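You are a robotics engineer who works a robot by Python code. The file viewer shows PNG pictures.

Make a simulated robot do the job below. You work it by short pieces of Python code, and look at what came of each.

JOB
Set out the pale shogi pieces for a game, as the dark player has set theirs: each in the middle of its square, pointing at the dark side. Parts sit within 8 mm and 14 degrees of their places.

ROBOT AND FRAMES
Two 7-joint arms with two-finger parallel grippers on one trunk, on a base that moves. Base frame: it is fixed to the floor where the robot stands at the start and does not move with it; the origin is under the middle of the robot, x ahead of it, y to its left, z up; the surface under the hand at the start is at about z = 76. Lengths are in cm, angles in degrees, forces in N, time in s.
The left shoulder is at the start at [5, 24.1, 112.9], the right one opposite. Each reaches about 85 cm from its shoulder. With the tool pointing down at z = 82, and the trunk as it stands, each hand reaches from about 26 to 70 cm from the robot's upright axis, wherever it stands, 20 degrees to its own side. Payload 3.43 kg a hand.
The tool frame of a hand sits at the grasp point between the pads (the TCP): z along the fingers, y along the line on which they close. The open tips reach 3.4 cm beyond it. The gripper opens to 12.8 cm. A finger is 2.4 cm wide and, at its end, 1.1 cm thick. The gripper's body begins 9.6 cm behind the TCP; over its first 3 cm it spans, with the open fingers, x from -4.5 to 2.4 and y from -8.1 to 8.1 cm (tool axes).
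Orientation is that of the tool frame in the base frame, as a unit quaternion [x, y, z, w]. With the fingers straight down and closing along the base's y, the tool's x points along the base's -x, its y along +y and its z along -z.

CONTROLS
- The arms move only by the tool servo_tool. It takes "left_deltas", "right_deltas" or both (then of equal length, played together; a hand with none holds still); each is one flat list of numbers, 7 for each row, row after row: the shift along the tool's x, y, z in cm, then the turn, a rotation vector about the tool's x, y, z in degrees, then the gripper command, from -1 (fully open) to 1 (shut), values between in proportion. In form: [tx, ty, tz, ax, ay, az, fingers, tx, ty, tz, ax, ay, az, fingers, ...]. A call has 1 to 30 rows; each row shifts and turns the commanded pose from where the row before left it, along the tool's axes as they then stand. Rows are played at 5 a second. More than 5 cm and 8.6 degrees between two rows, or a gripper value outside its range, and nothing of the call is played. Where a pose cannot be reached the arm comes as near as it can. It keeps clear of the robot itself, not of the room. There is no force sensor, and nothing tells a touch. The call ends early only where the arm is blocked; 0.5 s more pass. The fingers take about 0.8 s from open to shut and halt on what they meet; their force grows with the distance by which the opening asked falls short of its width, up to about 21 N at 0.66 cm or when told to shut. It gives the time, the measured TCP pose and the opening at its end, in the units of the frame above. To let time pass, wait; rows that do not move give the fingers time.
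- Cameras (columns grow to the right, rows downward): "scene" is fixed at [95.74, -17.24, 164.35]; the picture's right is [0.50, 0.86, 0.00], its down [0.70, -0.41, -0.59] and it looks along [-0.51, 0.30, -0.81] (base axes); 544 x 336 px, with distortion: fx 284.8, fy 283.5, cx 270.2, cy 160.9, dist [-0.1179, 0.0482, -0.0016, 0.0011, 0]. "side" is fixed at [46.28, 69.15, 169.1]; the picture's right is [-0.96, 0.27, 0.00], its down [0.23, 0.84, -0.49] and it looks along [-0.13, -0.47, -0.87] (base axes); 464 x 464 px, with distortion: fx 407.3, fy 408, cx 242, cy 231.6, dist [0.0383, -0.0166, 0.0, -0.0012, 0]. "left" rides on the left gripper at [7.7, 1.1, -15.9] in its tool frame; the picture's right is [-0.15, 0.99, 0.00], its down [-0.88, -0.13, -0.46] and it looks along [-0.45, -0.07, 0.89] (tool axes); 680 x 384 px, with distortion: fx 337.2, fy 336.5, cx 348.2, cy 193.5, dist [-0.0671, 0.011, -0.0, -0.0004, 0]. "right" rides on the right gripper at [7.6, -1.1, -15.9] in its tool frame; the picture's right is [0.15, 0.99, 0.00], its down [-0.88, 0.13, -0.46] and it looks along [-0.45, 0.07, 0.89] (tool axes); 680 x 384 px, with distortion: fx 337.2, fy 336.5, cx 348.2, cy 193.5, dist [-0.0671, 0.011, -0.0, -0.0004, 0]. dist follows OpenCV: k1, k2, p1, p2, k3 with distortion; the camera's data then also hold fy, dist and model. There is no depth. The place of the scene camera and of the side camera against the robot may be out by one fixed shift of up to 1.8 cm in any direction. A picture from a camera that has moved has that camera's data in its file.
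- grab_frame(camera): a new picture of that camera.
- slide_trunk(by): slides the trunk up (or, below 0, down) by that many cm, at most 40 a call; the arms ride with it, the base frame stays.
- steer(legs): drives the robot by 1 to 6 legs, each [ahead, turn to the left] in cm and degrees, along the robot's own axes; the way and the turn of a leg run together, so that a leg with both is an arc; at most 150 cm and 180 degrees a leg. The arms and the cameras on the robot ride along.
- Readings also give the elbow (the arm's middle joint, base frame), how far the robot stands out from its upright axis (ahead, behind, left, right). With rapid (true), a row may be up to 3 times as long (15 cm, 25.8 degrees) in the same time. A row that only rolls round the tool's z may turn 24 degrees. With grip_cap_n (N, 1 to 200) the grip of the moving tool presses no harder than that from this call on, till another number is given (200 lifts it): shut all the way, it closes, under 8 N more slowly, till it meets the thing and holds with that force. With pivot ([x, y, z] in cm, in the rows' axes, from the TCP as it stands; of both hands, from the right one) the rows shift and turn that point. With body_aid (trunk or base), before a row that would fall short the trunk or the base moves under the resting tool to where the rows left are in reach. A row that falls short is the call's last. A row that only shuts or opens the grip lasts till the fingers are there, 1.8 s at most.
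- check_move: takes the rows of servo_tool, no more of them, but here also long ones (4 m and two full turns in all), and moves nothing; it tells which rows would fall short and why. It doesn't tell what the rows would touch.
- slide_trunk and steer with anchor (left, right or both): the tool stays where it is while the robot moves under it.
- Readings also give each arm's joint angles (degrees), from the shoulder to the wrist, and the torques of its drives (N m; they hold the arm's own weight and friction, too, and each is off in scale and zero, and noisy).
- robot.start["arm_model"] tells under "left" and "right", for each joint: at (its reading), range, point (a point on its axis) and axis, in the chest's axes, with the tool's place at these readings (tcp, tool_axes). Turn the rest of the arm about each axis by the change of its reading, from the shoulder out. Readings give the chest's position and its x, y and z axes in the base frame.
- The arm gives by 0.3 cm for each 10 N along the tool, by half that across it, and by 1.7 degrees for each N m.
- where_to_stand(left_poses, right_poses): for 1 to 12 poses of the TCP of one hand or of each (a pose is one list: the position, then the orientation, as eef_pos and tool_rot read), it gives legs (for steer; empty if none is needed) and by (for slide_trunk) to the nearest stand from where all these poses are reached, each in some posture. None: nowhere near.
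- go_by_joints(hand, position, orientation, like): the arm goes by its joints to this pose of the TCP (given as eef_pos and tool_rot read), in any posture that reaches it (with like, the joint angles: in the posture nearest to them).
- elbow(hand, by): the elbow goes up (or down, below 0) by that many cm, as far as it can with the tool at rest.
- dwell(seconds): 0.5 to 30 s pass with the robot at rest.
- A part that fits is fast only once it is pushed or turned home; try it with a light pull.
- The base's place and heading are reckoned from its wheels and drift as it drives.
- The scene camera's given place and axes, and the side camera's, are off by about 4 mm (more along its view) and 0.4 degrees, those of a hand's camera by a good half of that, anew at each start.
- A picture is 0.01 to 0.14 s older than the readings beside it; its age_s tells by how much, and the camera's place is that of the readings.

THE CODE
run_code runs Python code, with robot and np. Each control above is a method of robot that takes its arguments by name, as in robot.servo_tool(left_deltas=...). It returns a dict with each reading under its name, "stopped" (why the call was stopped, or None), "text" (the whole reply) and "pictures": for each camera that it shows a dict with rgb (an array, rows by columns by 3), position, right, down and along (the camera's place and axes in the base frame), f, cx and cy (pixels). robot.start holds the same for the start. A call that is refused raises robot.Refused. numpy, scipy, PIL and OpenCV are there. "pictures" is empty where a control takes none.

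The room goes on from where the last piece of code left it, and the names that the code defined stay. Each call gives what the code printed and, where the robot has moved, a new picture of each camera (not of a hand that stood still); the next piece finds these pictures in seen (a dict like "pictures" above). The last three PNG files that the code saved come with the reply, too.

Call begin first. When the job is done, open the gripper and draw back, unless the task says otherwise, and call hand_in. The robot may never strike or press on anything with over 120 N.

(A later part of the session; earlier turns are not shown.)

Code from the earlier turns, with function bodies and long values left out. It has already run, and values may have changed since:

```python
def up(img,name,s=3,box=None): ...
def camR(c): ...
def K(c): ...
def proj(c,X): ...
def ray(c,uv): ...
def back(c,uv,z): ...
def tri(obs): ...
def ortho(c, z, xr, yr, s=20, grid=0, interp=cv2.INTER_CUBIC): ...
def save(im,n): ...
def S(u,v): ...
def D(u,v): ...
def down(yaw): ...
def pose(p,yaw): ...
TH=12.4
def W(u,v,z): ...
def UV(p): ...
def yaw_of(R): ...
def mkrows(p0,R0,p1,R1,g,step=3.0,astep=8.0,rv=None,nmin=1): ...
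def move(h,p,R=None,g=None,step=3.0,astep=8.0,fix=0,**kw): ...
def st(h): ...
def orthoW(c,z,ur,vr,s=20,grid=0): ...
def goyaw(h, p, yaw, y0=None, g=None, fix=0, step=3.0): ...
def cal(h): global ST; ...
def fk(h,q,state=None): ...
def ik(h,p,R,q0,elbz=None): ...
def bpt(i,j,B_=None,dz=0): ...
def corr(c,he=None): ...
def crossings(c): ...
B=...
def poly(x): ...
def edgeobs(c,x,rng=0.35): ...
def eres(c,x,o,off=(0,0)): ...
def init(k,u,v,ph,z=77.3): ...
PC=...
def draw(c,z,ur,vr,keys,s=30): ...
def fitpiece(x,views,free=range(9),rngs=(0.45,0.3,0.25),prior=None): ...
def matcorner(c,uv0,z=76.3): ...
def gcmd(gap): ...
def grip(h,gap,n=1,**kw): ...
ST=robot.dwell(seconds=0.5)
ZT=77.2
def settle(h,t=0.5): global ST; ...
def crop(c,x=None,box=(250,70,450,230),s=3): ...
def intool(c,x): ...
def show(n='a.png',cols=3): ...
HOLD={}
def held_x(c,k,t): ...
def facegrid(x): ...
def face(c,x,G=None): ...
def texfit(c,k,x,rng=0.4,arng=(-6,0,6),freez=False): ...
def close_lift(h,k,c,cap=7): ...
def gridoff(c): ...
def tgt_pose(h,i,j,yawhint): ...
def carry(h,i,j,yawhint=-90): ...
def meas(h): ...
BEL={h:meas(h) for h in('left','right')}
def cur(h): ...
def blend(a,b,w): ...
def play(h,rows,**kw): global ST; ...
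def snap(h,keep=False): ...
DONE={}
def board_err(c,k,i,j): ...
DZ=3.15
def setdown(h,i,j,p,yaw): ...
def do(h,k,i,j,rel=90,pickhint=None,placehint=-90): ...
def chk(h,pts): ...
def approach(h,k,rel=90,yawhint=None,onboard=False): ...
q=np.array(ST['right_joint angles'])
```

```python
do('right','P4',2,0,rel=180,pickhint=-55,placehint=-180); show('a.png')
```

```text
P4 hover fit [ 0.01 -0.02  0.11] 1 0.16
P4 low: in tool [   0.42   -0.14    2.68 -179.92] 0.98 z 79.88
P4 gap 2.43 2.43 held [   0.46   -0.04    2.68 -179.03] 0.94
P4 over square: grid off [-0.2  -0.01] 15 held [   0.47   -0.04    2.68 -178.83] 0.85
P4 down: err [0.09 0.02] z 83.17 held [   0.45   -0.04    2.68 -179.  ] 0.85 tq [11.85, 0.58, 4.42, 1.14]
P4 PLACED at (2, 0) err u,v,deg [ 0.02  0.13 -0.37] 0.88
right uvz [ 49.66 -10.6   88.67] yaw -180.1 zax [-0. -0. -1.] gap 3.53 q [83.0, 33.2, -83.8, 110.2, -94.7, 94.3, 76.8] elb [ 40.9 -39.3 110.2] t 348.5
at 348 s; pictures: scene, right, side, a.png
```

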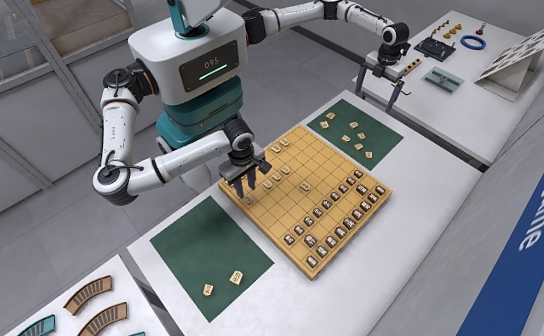

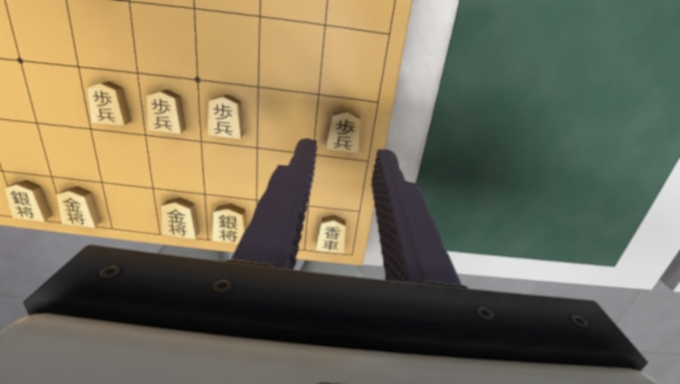

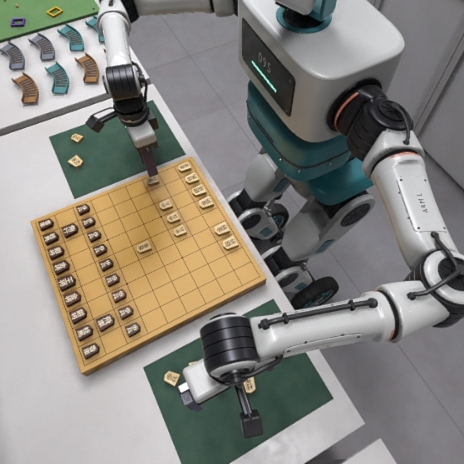

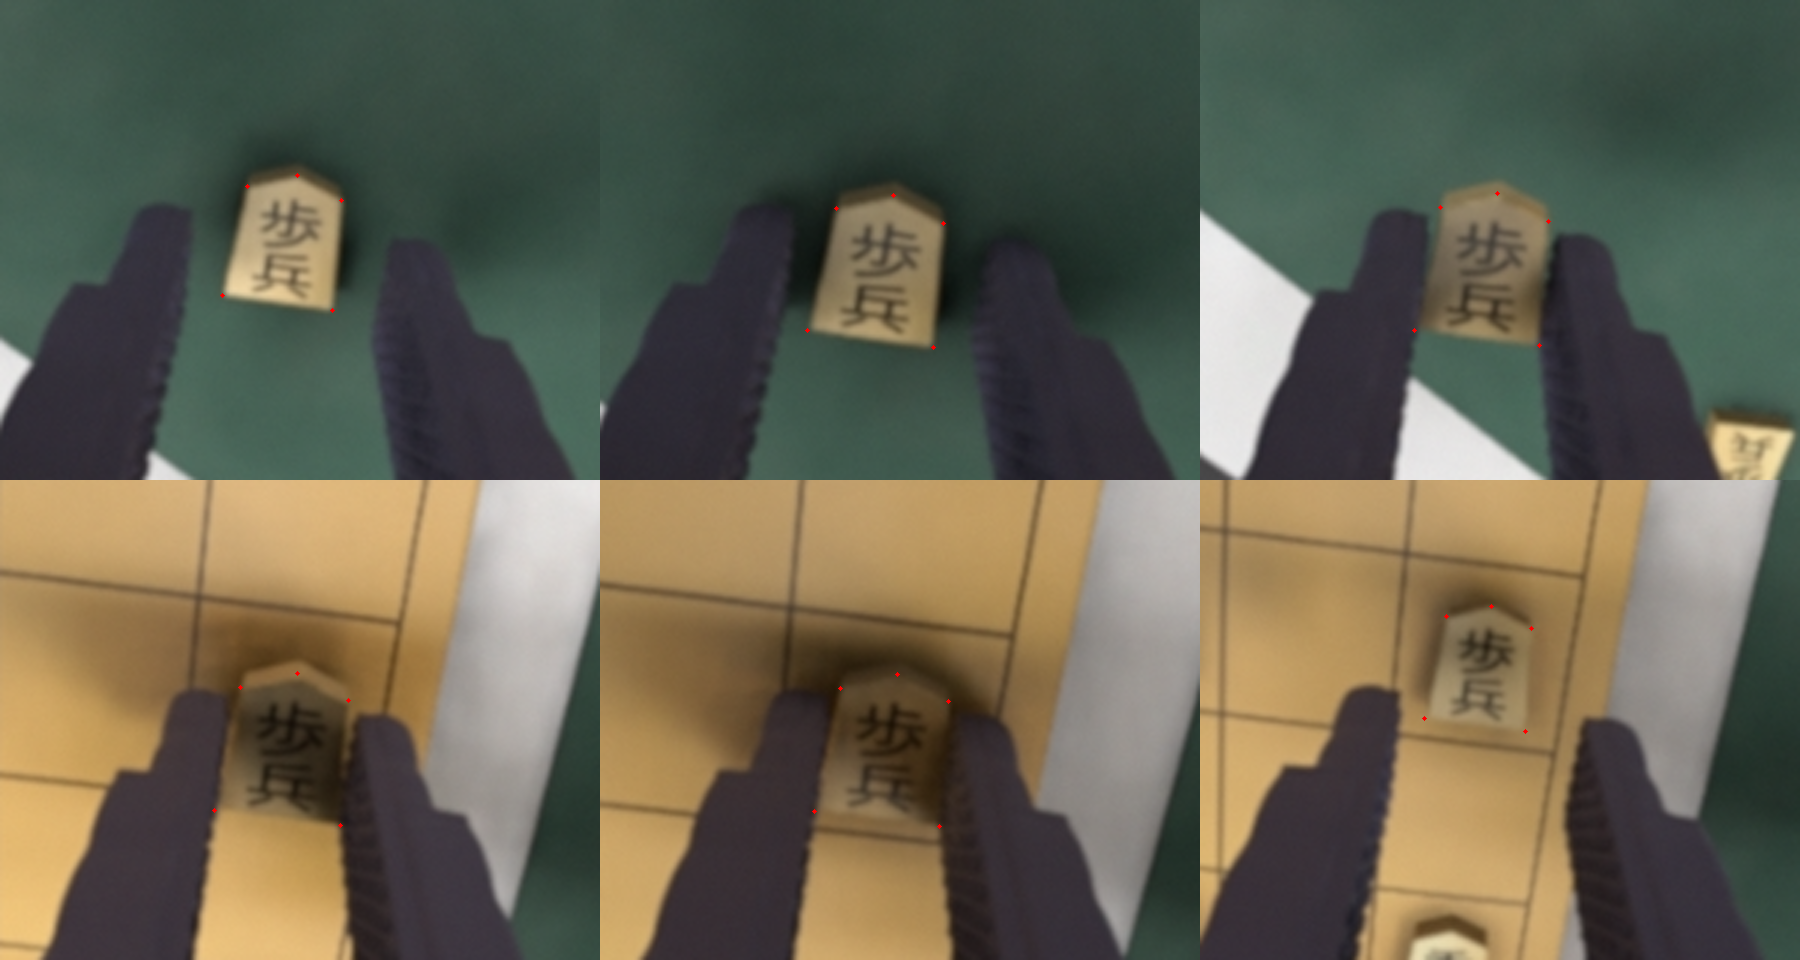

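```python
do('right','P5',2,1,pickhint=-144); show('a.png')
do('right','R',1,1,rel=180,pickhint=-68,placehint=-180); show('b.png')
```

```text
P5 hover fit [-0.35 -0.05 -0.02] 1 0.18
P5 low: in tool [-0.03 -0.14  2.71 90.08] 0.99 z 79.91
P5 gap 2.95 2.95 held [-0.01 -0.01  2.71 91.3 ] 0.98
P5 over square: grid off [-0.09  0.01] 22 held [-0.01 -0.02  2.71 90.9 ] 0.9
P5 down: err [ 0.22 -0.13] z 83.08 held [-0.01 -0.02  2.71 90.9 ] 0.92 tq [12.43, 0.62, 4.56, 1.54]
P5 PLACED at (2, 1) err u,v,deg [ 0.23 -0.15  0.56] 0.97
right uvz [50.27 -6.36 88.53] yaw -89.8 zax [-0. -0. -1.] gap 4.05 q [84.6, 25.2, -85.0, 104.8, -94.0, 93.9, -10.7] elb [ 42.8 -35.3 110.4] t 371.1
R hover fit [-0.1  -0.08  0.65] 1 0.2
R low: in tool [   0.28    0.      2.76 -179.84] 0.98 z 79.96
R gap 3.01 3.01 held [   0.31   -0.01    2.76 -179.59] 0.97
R over square: grid off [-0.17  0.04] 16 held [   0.31   -0.      2.76 -179.88] 0.91
R down: err [-0.02 -0.01] z 83.21 held [   0.3    -0.      2.76 -179.83] 0.94 tq [11.62, 0.03, 4.42, 0.99]
R PLACED at (1, 1) err u,v,deg [-0.05 -0.02 -0.11] 0.95
right uvz [44.94 -6.13 88.42] yaw -178.8 zax [-0. -0. -1.] gap 4.09 q [82.7, 26.4, -83.4, 115.7, -94.5, 95.8, 87.7] elb [ 42.2 -36.  109. ] t 392.7
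at 393 s; pictures: scene, right, side, a.png, b.png
```

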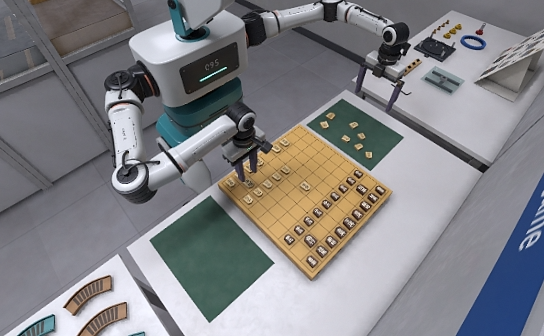

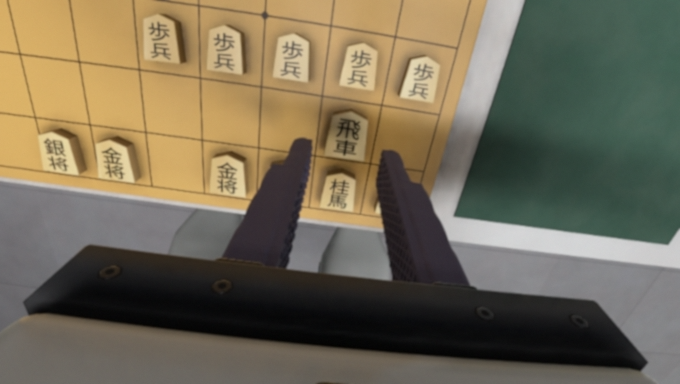

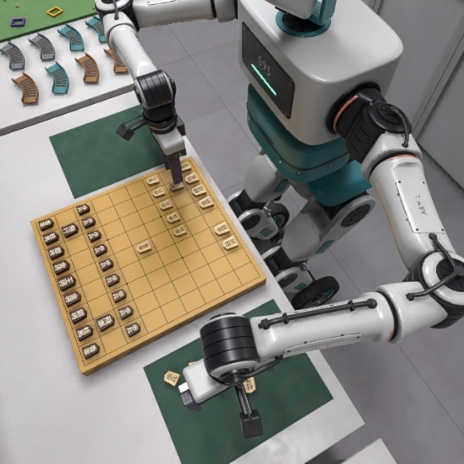

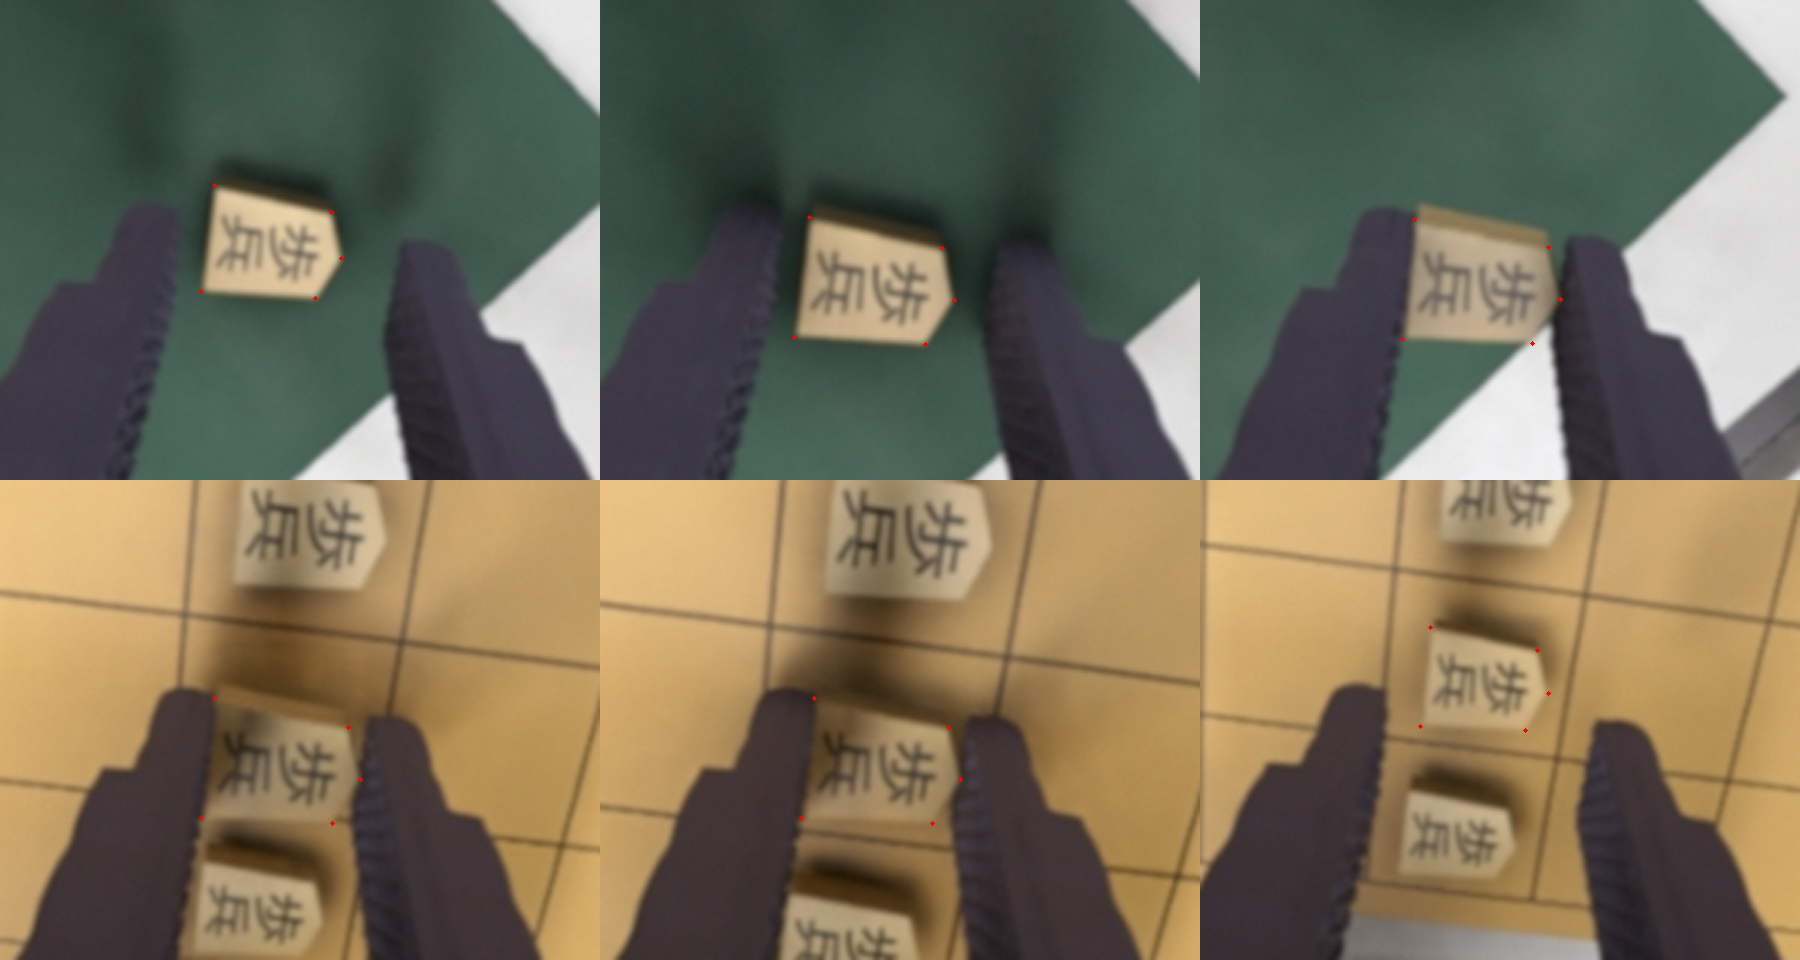

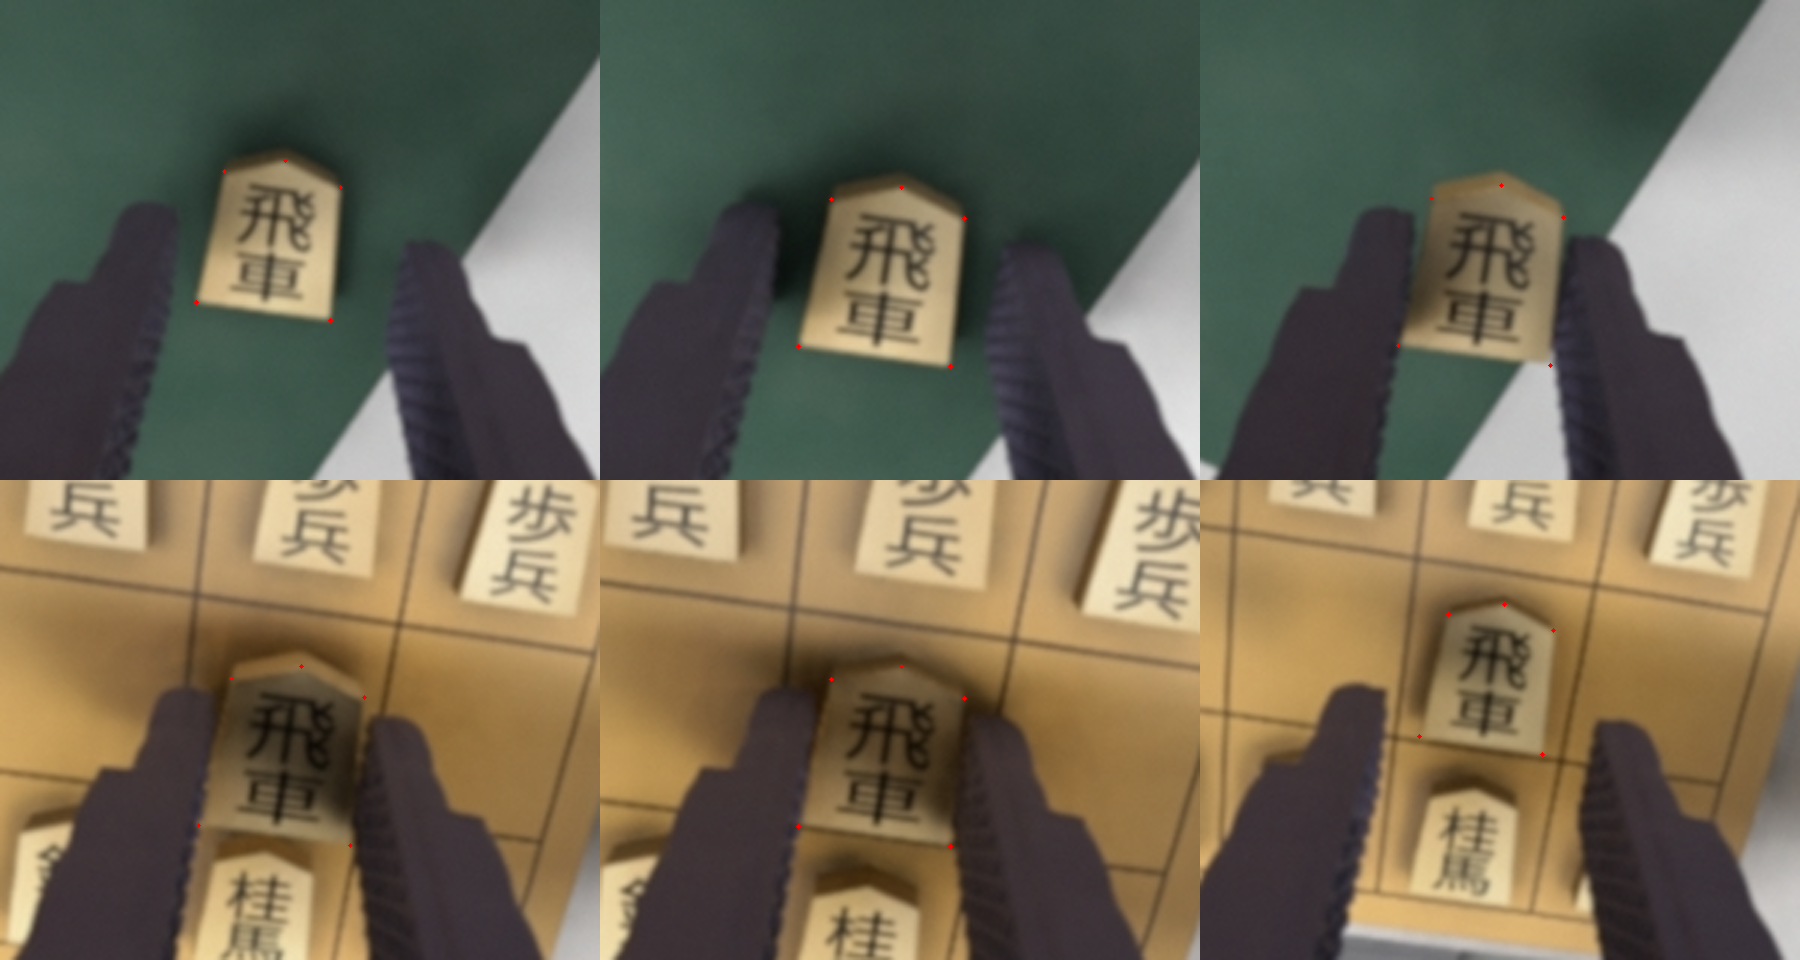

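```python
goyaw('right',W(52,-32,96),-90,step=2.5); st('right')
BEL['left']=meas('left')
do('left','N2',0,7,pickhint=-12); show('a.png')
```

```text
right uvz [ 51.94 -32.08  96.01] yaw -90.1 zax [-0.002  0.001 -1.   ] gap 4.09 q [86.7, 64.1, -73.6, 107.2, -87.0, 103.2, -46.3] elb [ 29.4 -50.9 112.8] t 395.6
N2 hover fit [ 0.01 -0.08  0.19] 1 0.21
N2 low: in tool [ 0.04  0.03  2.76 90.27] 0.96 z 79.96
N2 gap 3.25 3.25 held [ 0.02 -0.01  2.76 90.46] 0.99
N2 over square: grid off [0.01 0.01] 16 held [ 0.02 -0.01  2.76 90.3 ] 0.92
N2 down: err [0.   0.08] z 83.31 held [ 0.02 -0.01  2.76 90.32] 0.93 tq [5.62, -0.39, 4.11, 0.92]
N2 PLACED at (0, 7) err u,v,deg [-0.01 -0.03  0.71] 0.95
left uvz [40.36 20.06 88.51] yaw -89.3 zax [-0.002 -0.002 -1.   ] gap 4.35 q [87.5, 56.7, -90.6, 135.0, 87.4, -89.0, -11.4] elb [ 32.1  49.3 112.4] t 417.4
at 417 s; pictures: scene, right, left, side, a.png
```

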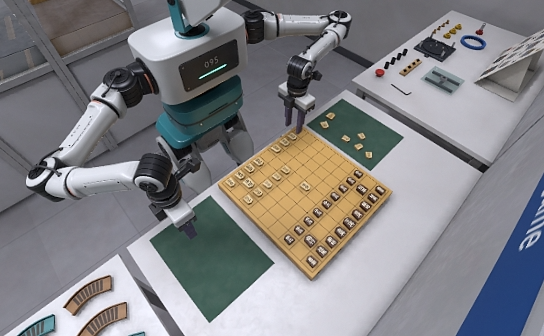

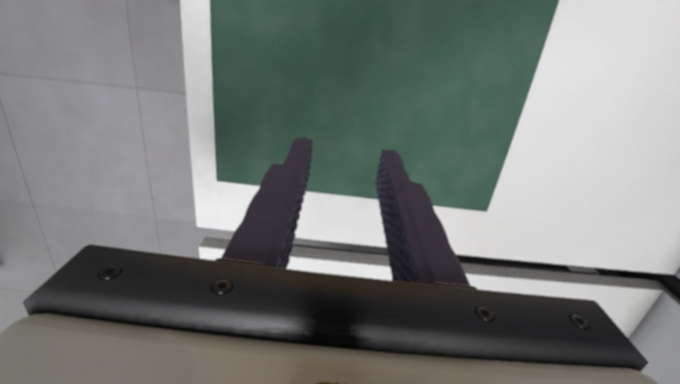

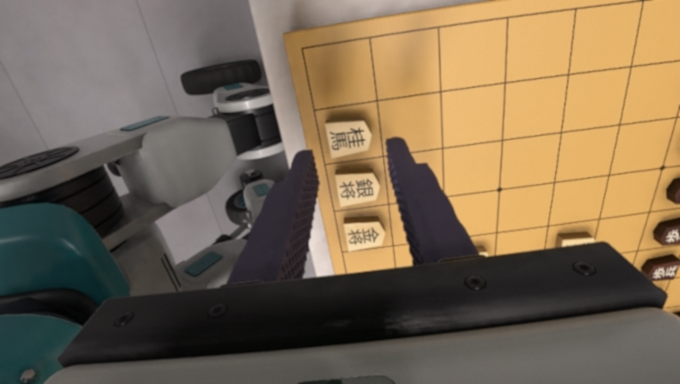

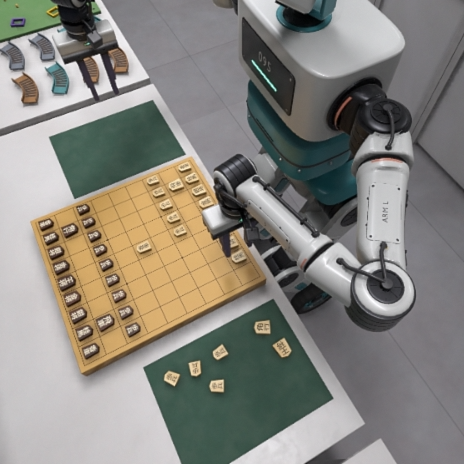

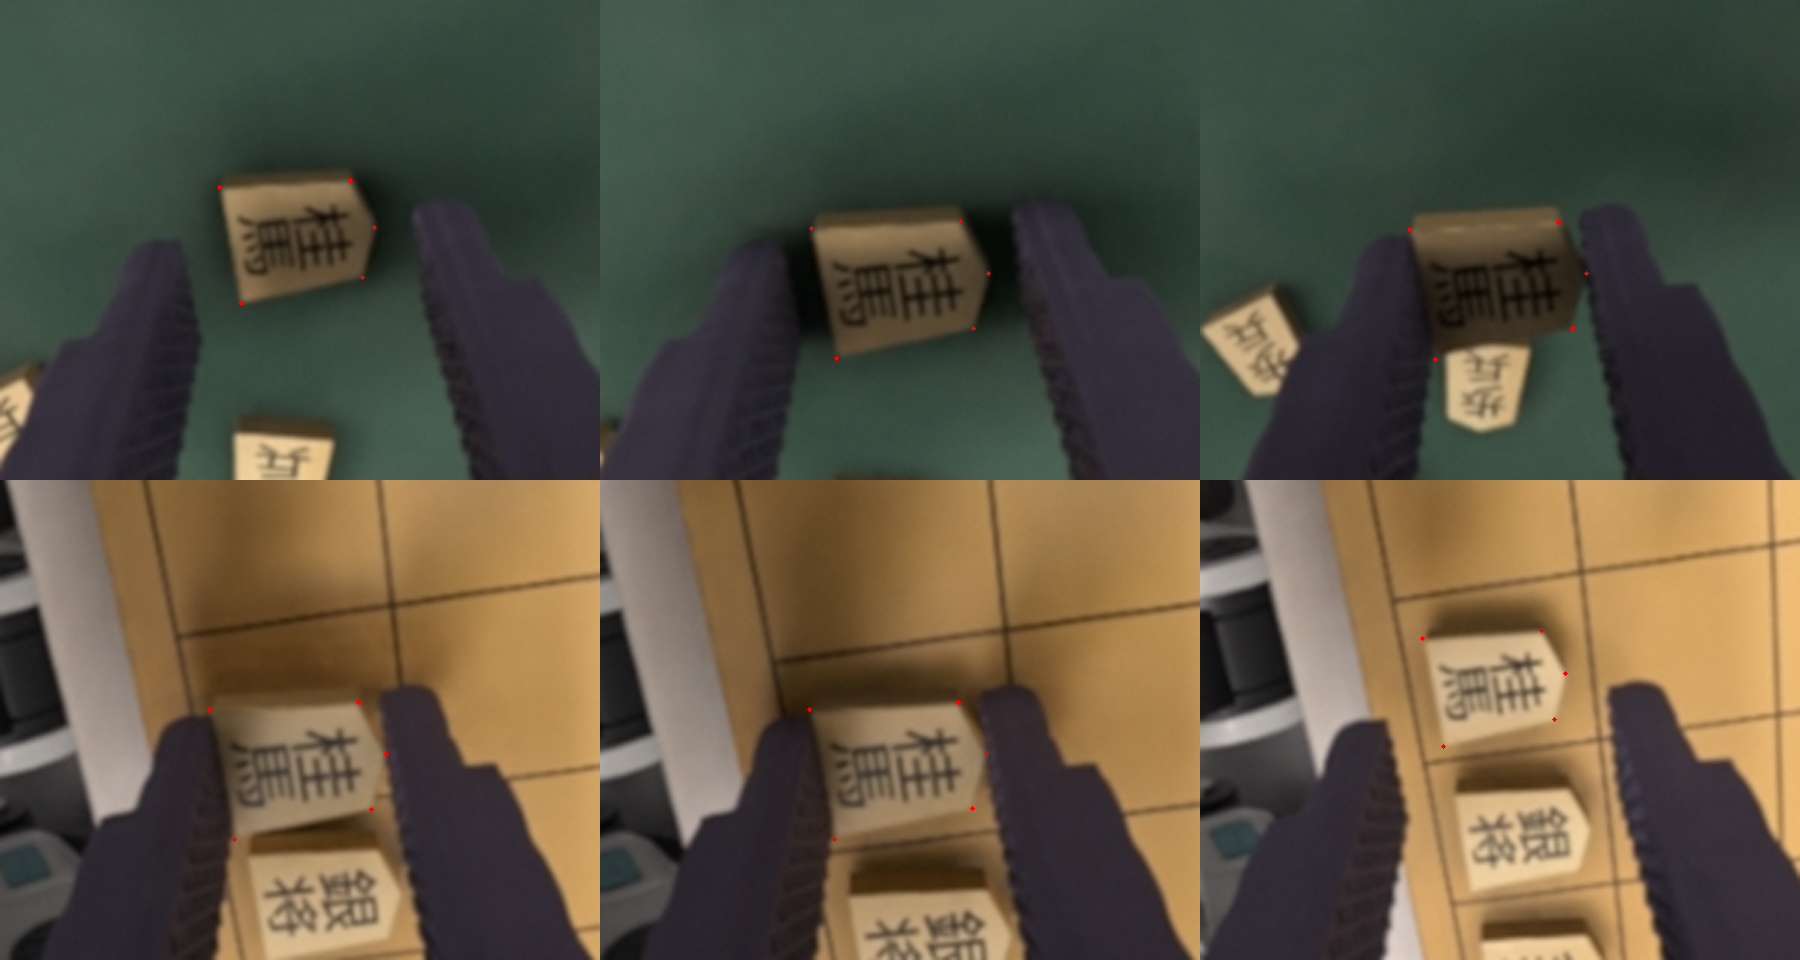

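```python
def redo(h,k,i,j,rel=90,pickhint=-90,placehint=-90):
    i0,j0,e=DONE[k]; x=PC[k].copy(); x[:2]=UV(bpt(i0+.5,j0+.5))[:2]+e[:2]; x[2]=B[3]+e[2]; x[7:]=ZT+DZ; PC[k]=x
    c=approach(h,k,rel,pickhint,onboard=True); close_lift(h,k,c)
    a,t,zp=HOLD[h]; HOLD[h]=(a,t,zp-DZ+0.03)
    p,yaw=carry(h,i,j,placehint); setdown(h,i,j,p,yaw); st(h)
redo('left','L1',0,8); show('a.png')
```

```text
L1 hover fit [-0.05 -0.09 -0.07] 1 0
L1 low: in tool [-0.08 -0.08  2.76 90.31] 0.96 z 83.11
L1 gap 3.23 3.23 held [-0.08 -0.01  2.76 90.78] 0.92
L1 over square: grid off [0.11 0.  ] 13 held [-0.08 -0.01  2.76 90.71] 0.97
L1 down: err [-0.13  0.04] z 83.15 held [-0.08 -0.01  2.76 90.59] 0.97 tq [5.37, 0.77, 4.64, 0.46]
L1 PLACED at (0, 8) err u,v,deg [-0.11  0.05 -0.36] 0.96
left uvz [40.18 24.75 88.43] yaw -89.7 zax [-0. -0. -1.] gap 4.35 q [86.9, 66.9, -88.2, 136.3, 88.4, -90.2, -20.7] elb [ 27.4  52.  112.5] t 437.2
at 437 s; pictures: scene, left, side, a.png
```

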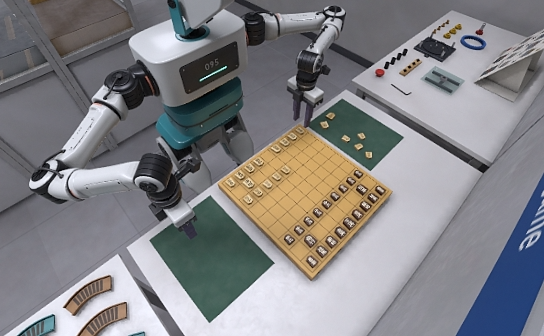

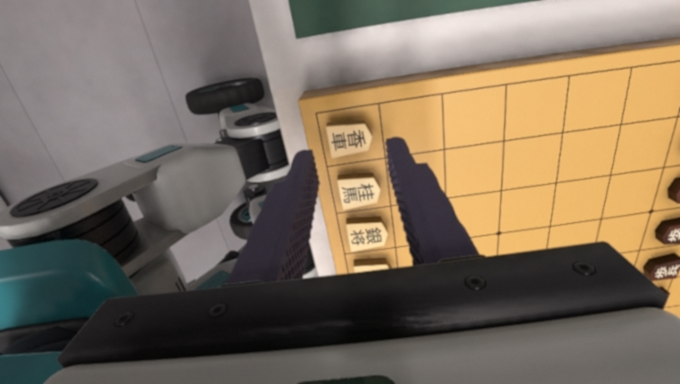

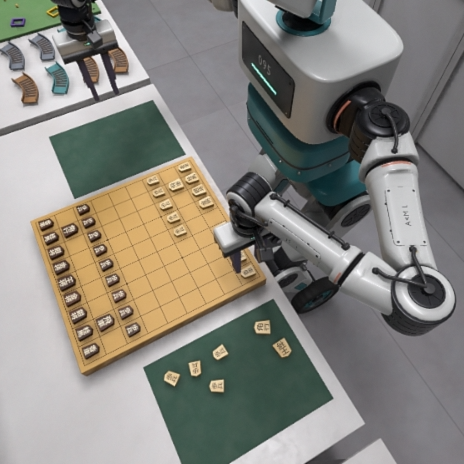

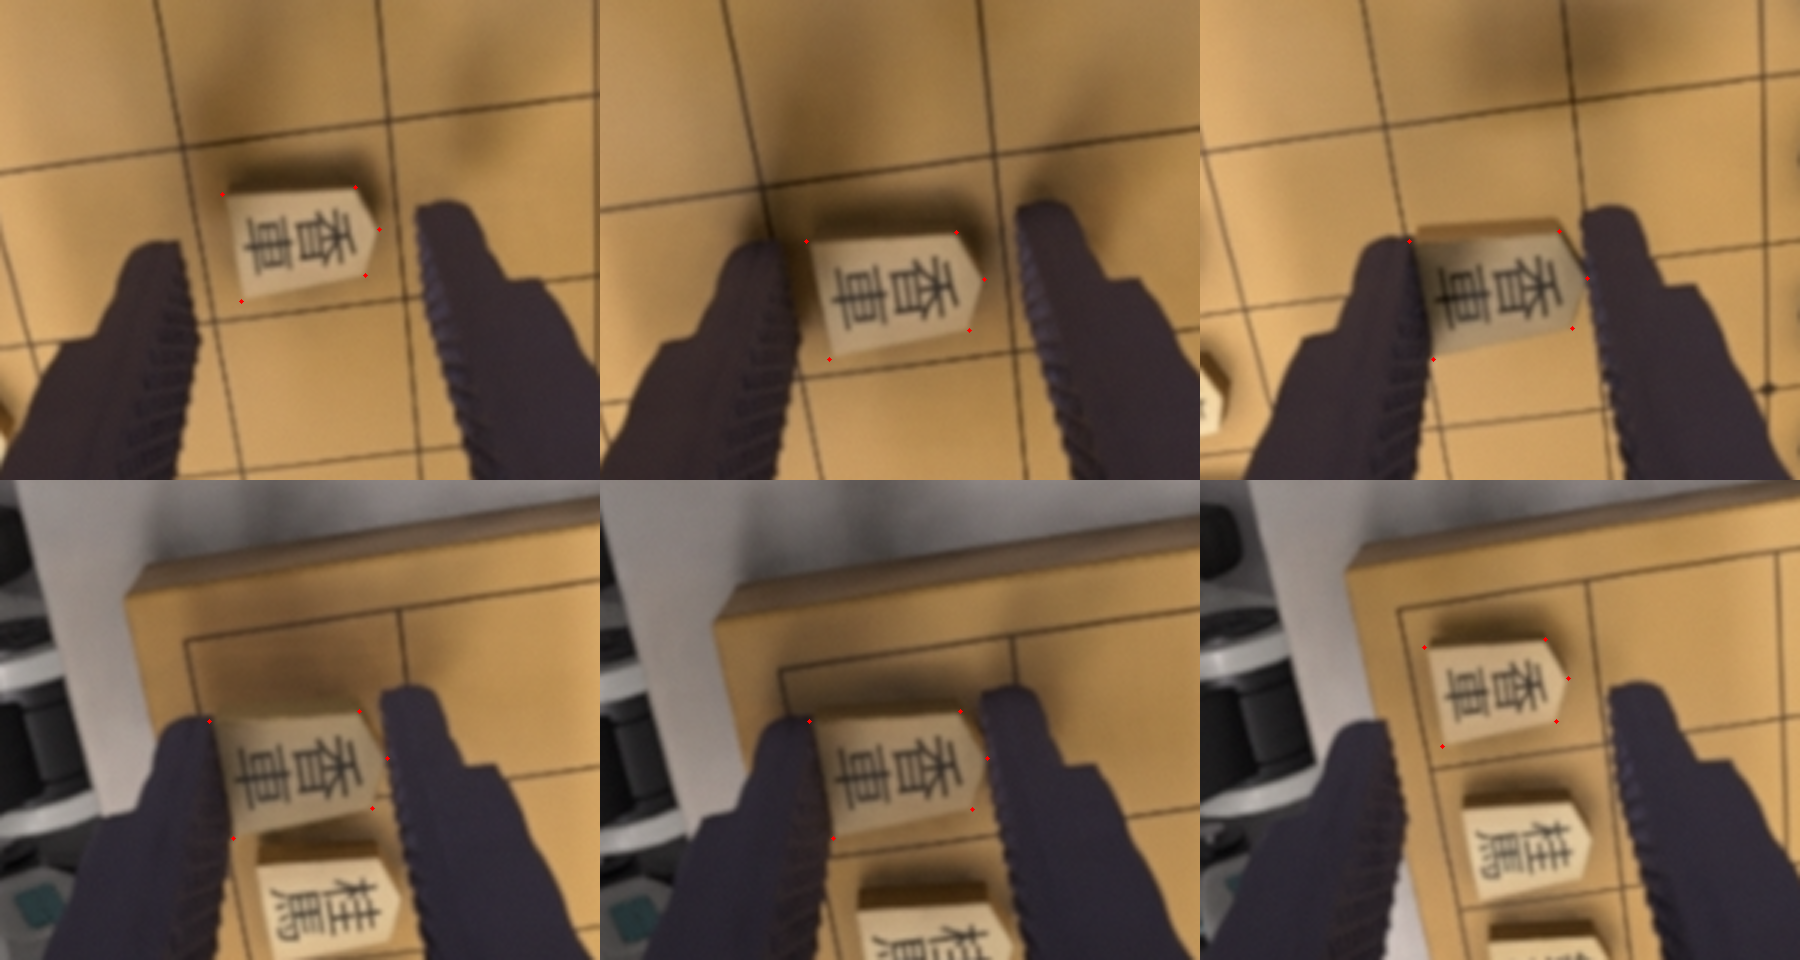

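```python
do('left','P6',2,5,pickhint=-83); show('a.png')
do('left','P7',2,6,pickhint=-116); show('b.png')
```

```text
P6 hover fit [-0.05 -0.02 -0.14] 1 0.22
P6 low: in tool [ 0.01  0.01  2.7  89.62] 0.99 z 79.9
P6 gap 2.96 2.96 held [ 0.02  0.01  2.7  90.22] 0.96
P6 over square: grid off [-0.07 -0.03] 19 held [ 0.02  0.    2.7  90.28] 0.85
P6 down: err [-0.06  0.06] z 83.17 held [ 0.01 -0.    2.7  90.3 ] 0.86 tq [7.88, -0.07, 5.04, 0.74]
P6 PLACED at (2, 5) err u,v,deg [-0.05  0.    0.4 ] 0.97
left uvz [49.62 11.42 88.43] yaw -89.4 zax [ 0.002  0.002 -1.   ] gap 4.04 q [84.4, 34.0, -86.5, 110.4, 85.6, -92.0, -13.6] elb [ 40.3  39.9 111.2] t 457.2
P7 hover fit [-0.08 -0.08  0.17] 1 0.18
P7 low: in tool [ 0.13 -0.05  2.67 90.22] 0.99 z 79.87
P7 gap 2.94 2.94 held [ 0.15  0.    2.67 91.21] 0.97
P7 over square: grid off [-0.05 -0.09] 20 held [ 0.15 -0.    2.67 91.03] 0.88
P7 down: err [-0.01 -0.05] z 83.14 held [ 0.14  0.    2.67 90.74] 0.92 tq [7.2, -0.22, 4.99, 0.55]
P7 PLACED at (2, 6) err u,v,deg [-0.01 -0.1   0.01] 0.97
left uvz [49.69 15.65 88.43] yaw -90.0 zax [-0.    -0.001 -1.   ] gap 4.02 q [82.9, 41.5, -84.0, 113.0, 85.7, -93.2, -19.2] elb [ 37.9  43.3 110.5] t 478.9
at 479 s; pictures: scene, left, side, a.png, b.png
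```

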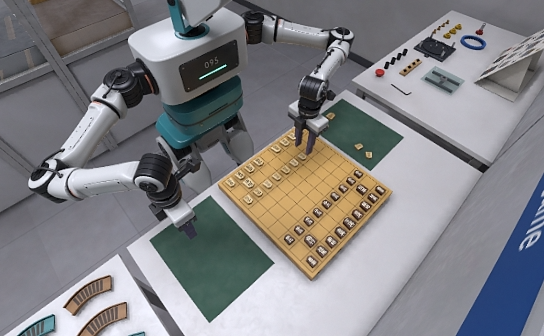

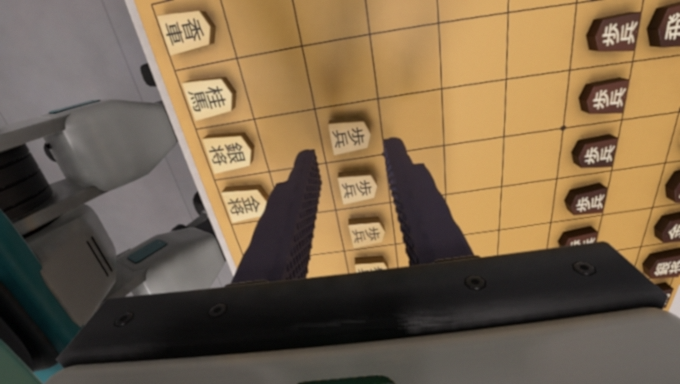

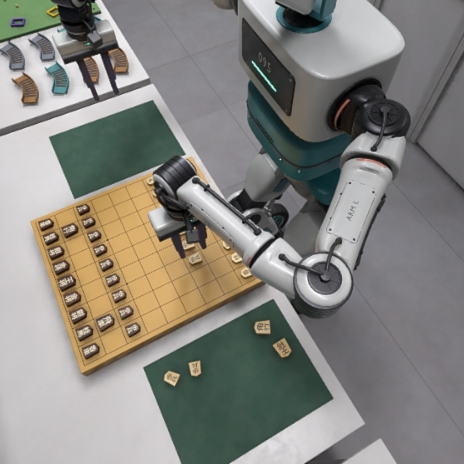

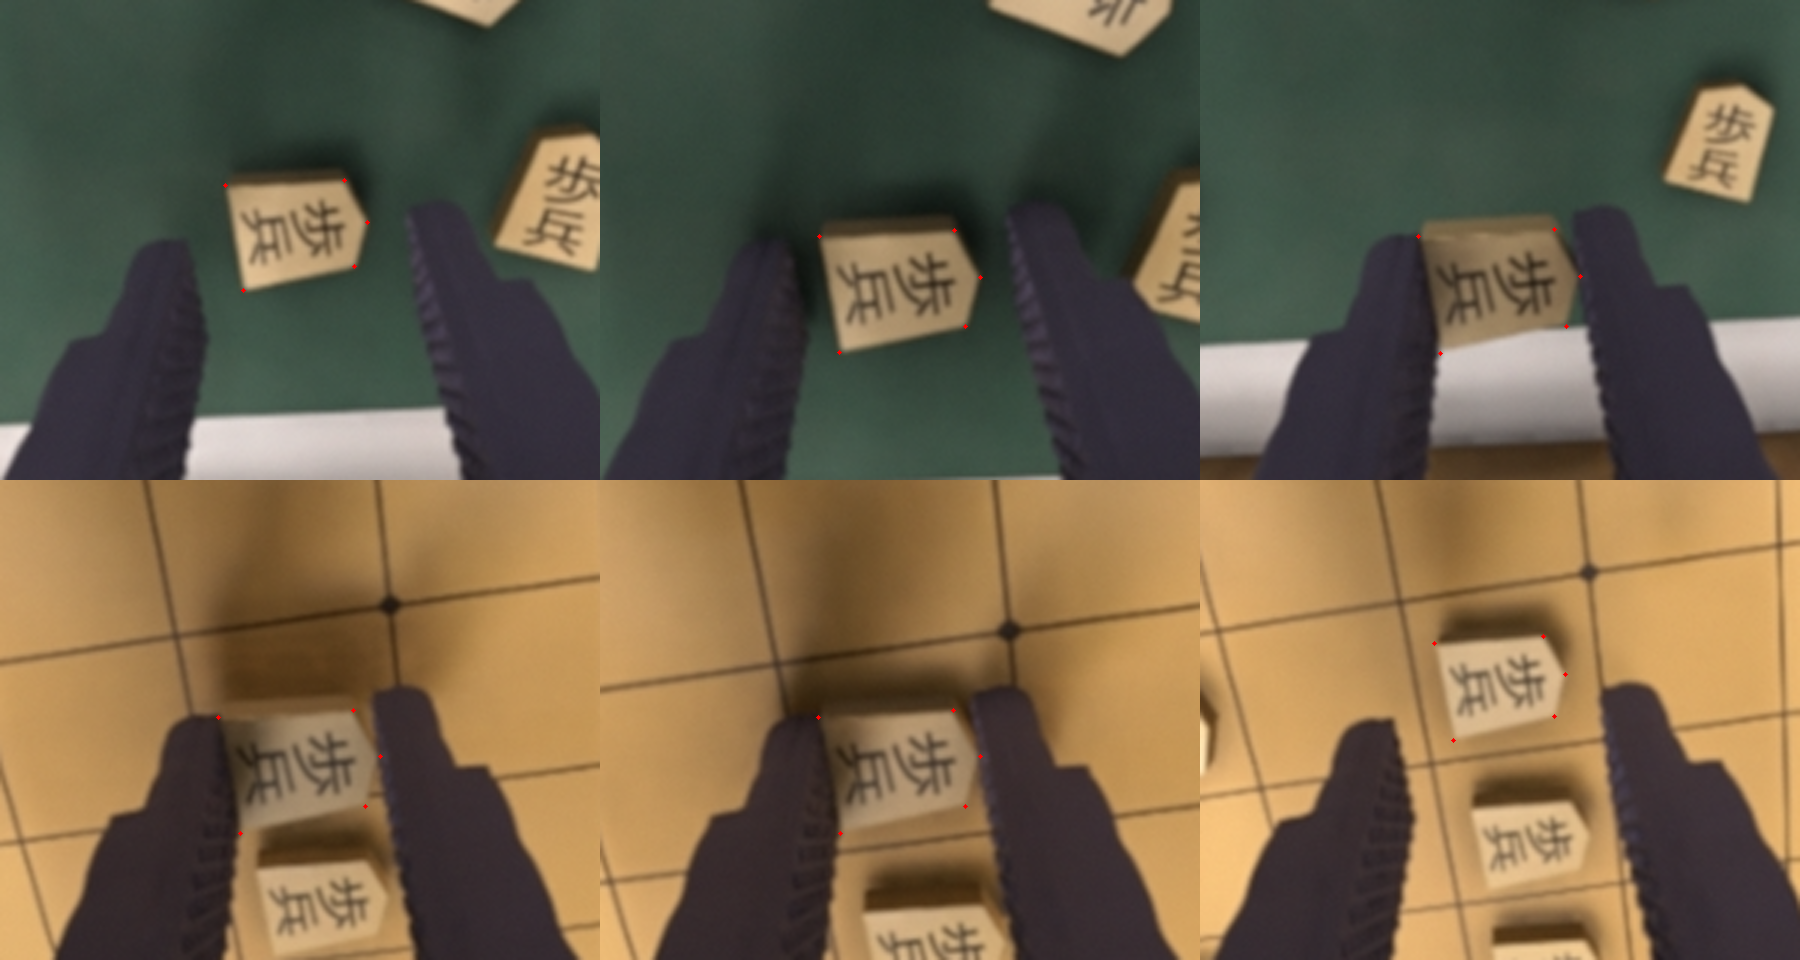

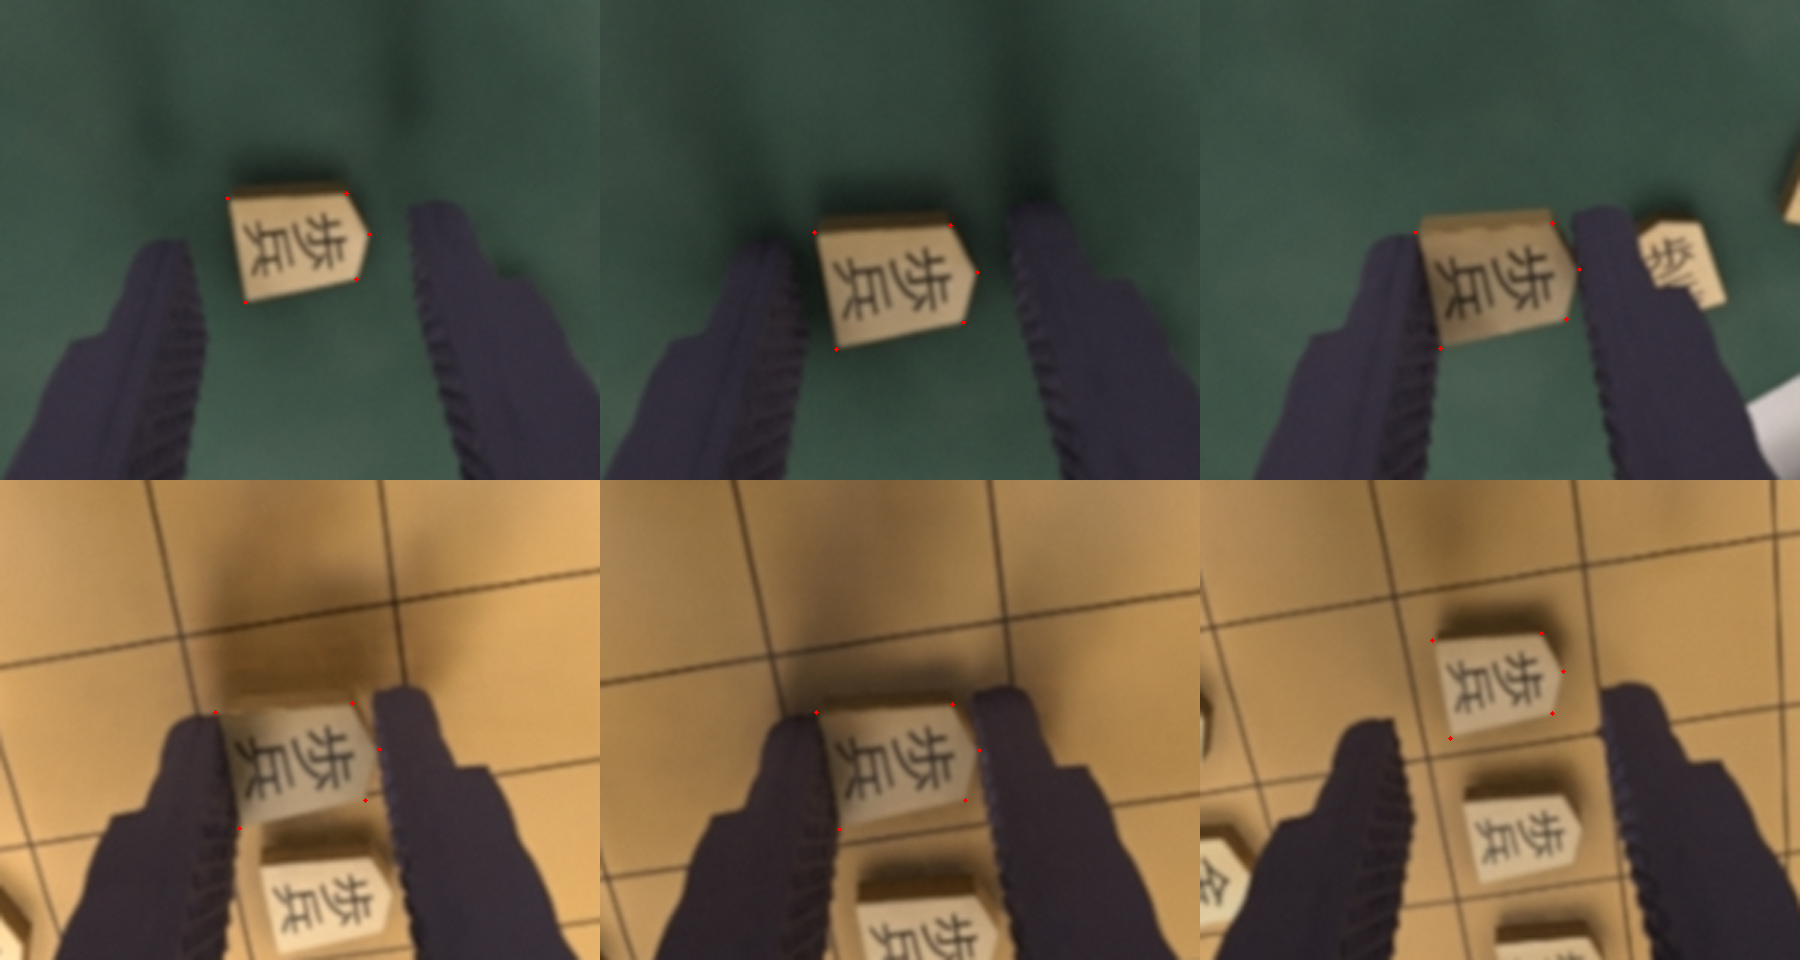

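```python
do('left','P8',2,7,pickhint=-15); show('a.png')
do('left','P9',2,8,pickhint=-139); show('b.png')
```

```text
P8 hover fit [-0.01 -0.05 -0.09] 1 0.17
P8 low: in tool [-0.01 -0.04  2.78 89.96] 0.95 z 79.98
P8 gap 2.95 2.95 held [-0.   -0.01  2.78 90.57] 0.98
P8 over square: grid off [ 0.06 -0.07] 19 held [-0.   -0.01  2.78 90.35] 0.9
P8 down: err [0.12 0.09] z 83.14 held [-0.01 -0.01  2.78 90.27] 0.9 tq [6.94, 0.01, 5.18, 0.9]
P8 PLACED at (2, 7) err u,v,deg [0.13 0.08 0.56] 0.93
left uvz [49.67 20.31 88.34] yaw -89.4 zax [-0.005  0.    -1.   ] gap 4.06 q [81.5, 49.2, -81.7, 114.6, 86.0, -94.2, -24.9] elb [ 35.   46.6 110. ] t 498.7
P9 hover fit [-0.33 -0.09 -0.38] 1 0.17
P9 low: in tool [ 0.12  0.03  2.77 90.03] 0.98 z 79.97
P9 gap 2.92 2.92 held [ 0.12  0.01  2.77 90.62] 0.96
P9 over square: grid off [ 0.05 -0.08] 16 held [ 0.12  0.    2.77 90.28] 0.92
P9 down: err [ 0.05 -0.03] z 83.2 held [ 0.12  0.    2.77 90.33] 0.92 tq [6.1, 0.13, 4.82, 0.88]
P9 PLACED at (2, 8) err u,v,deg [ 0.04 -0.08  0.08] 0.97
left uvz [49.69 24.48 88.4 ] yaw -89.0 zax [-0.002 -0.001 -1.   ] gap 4.06 q [77.8, 55.8, -77.9, 115.0, 84.9, -94.8, -30.9] elb [ 32.1  48.8 109.4] t 518.7
at 519 s; pictures: scene, left, side, a.png, b.png
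```

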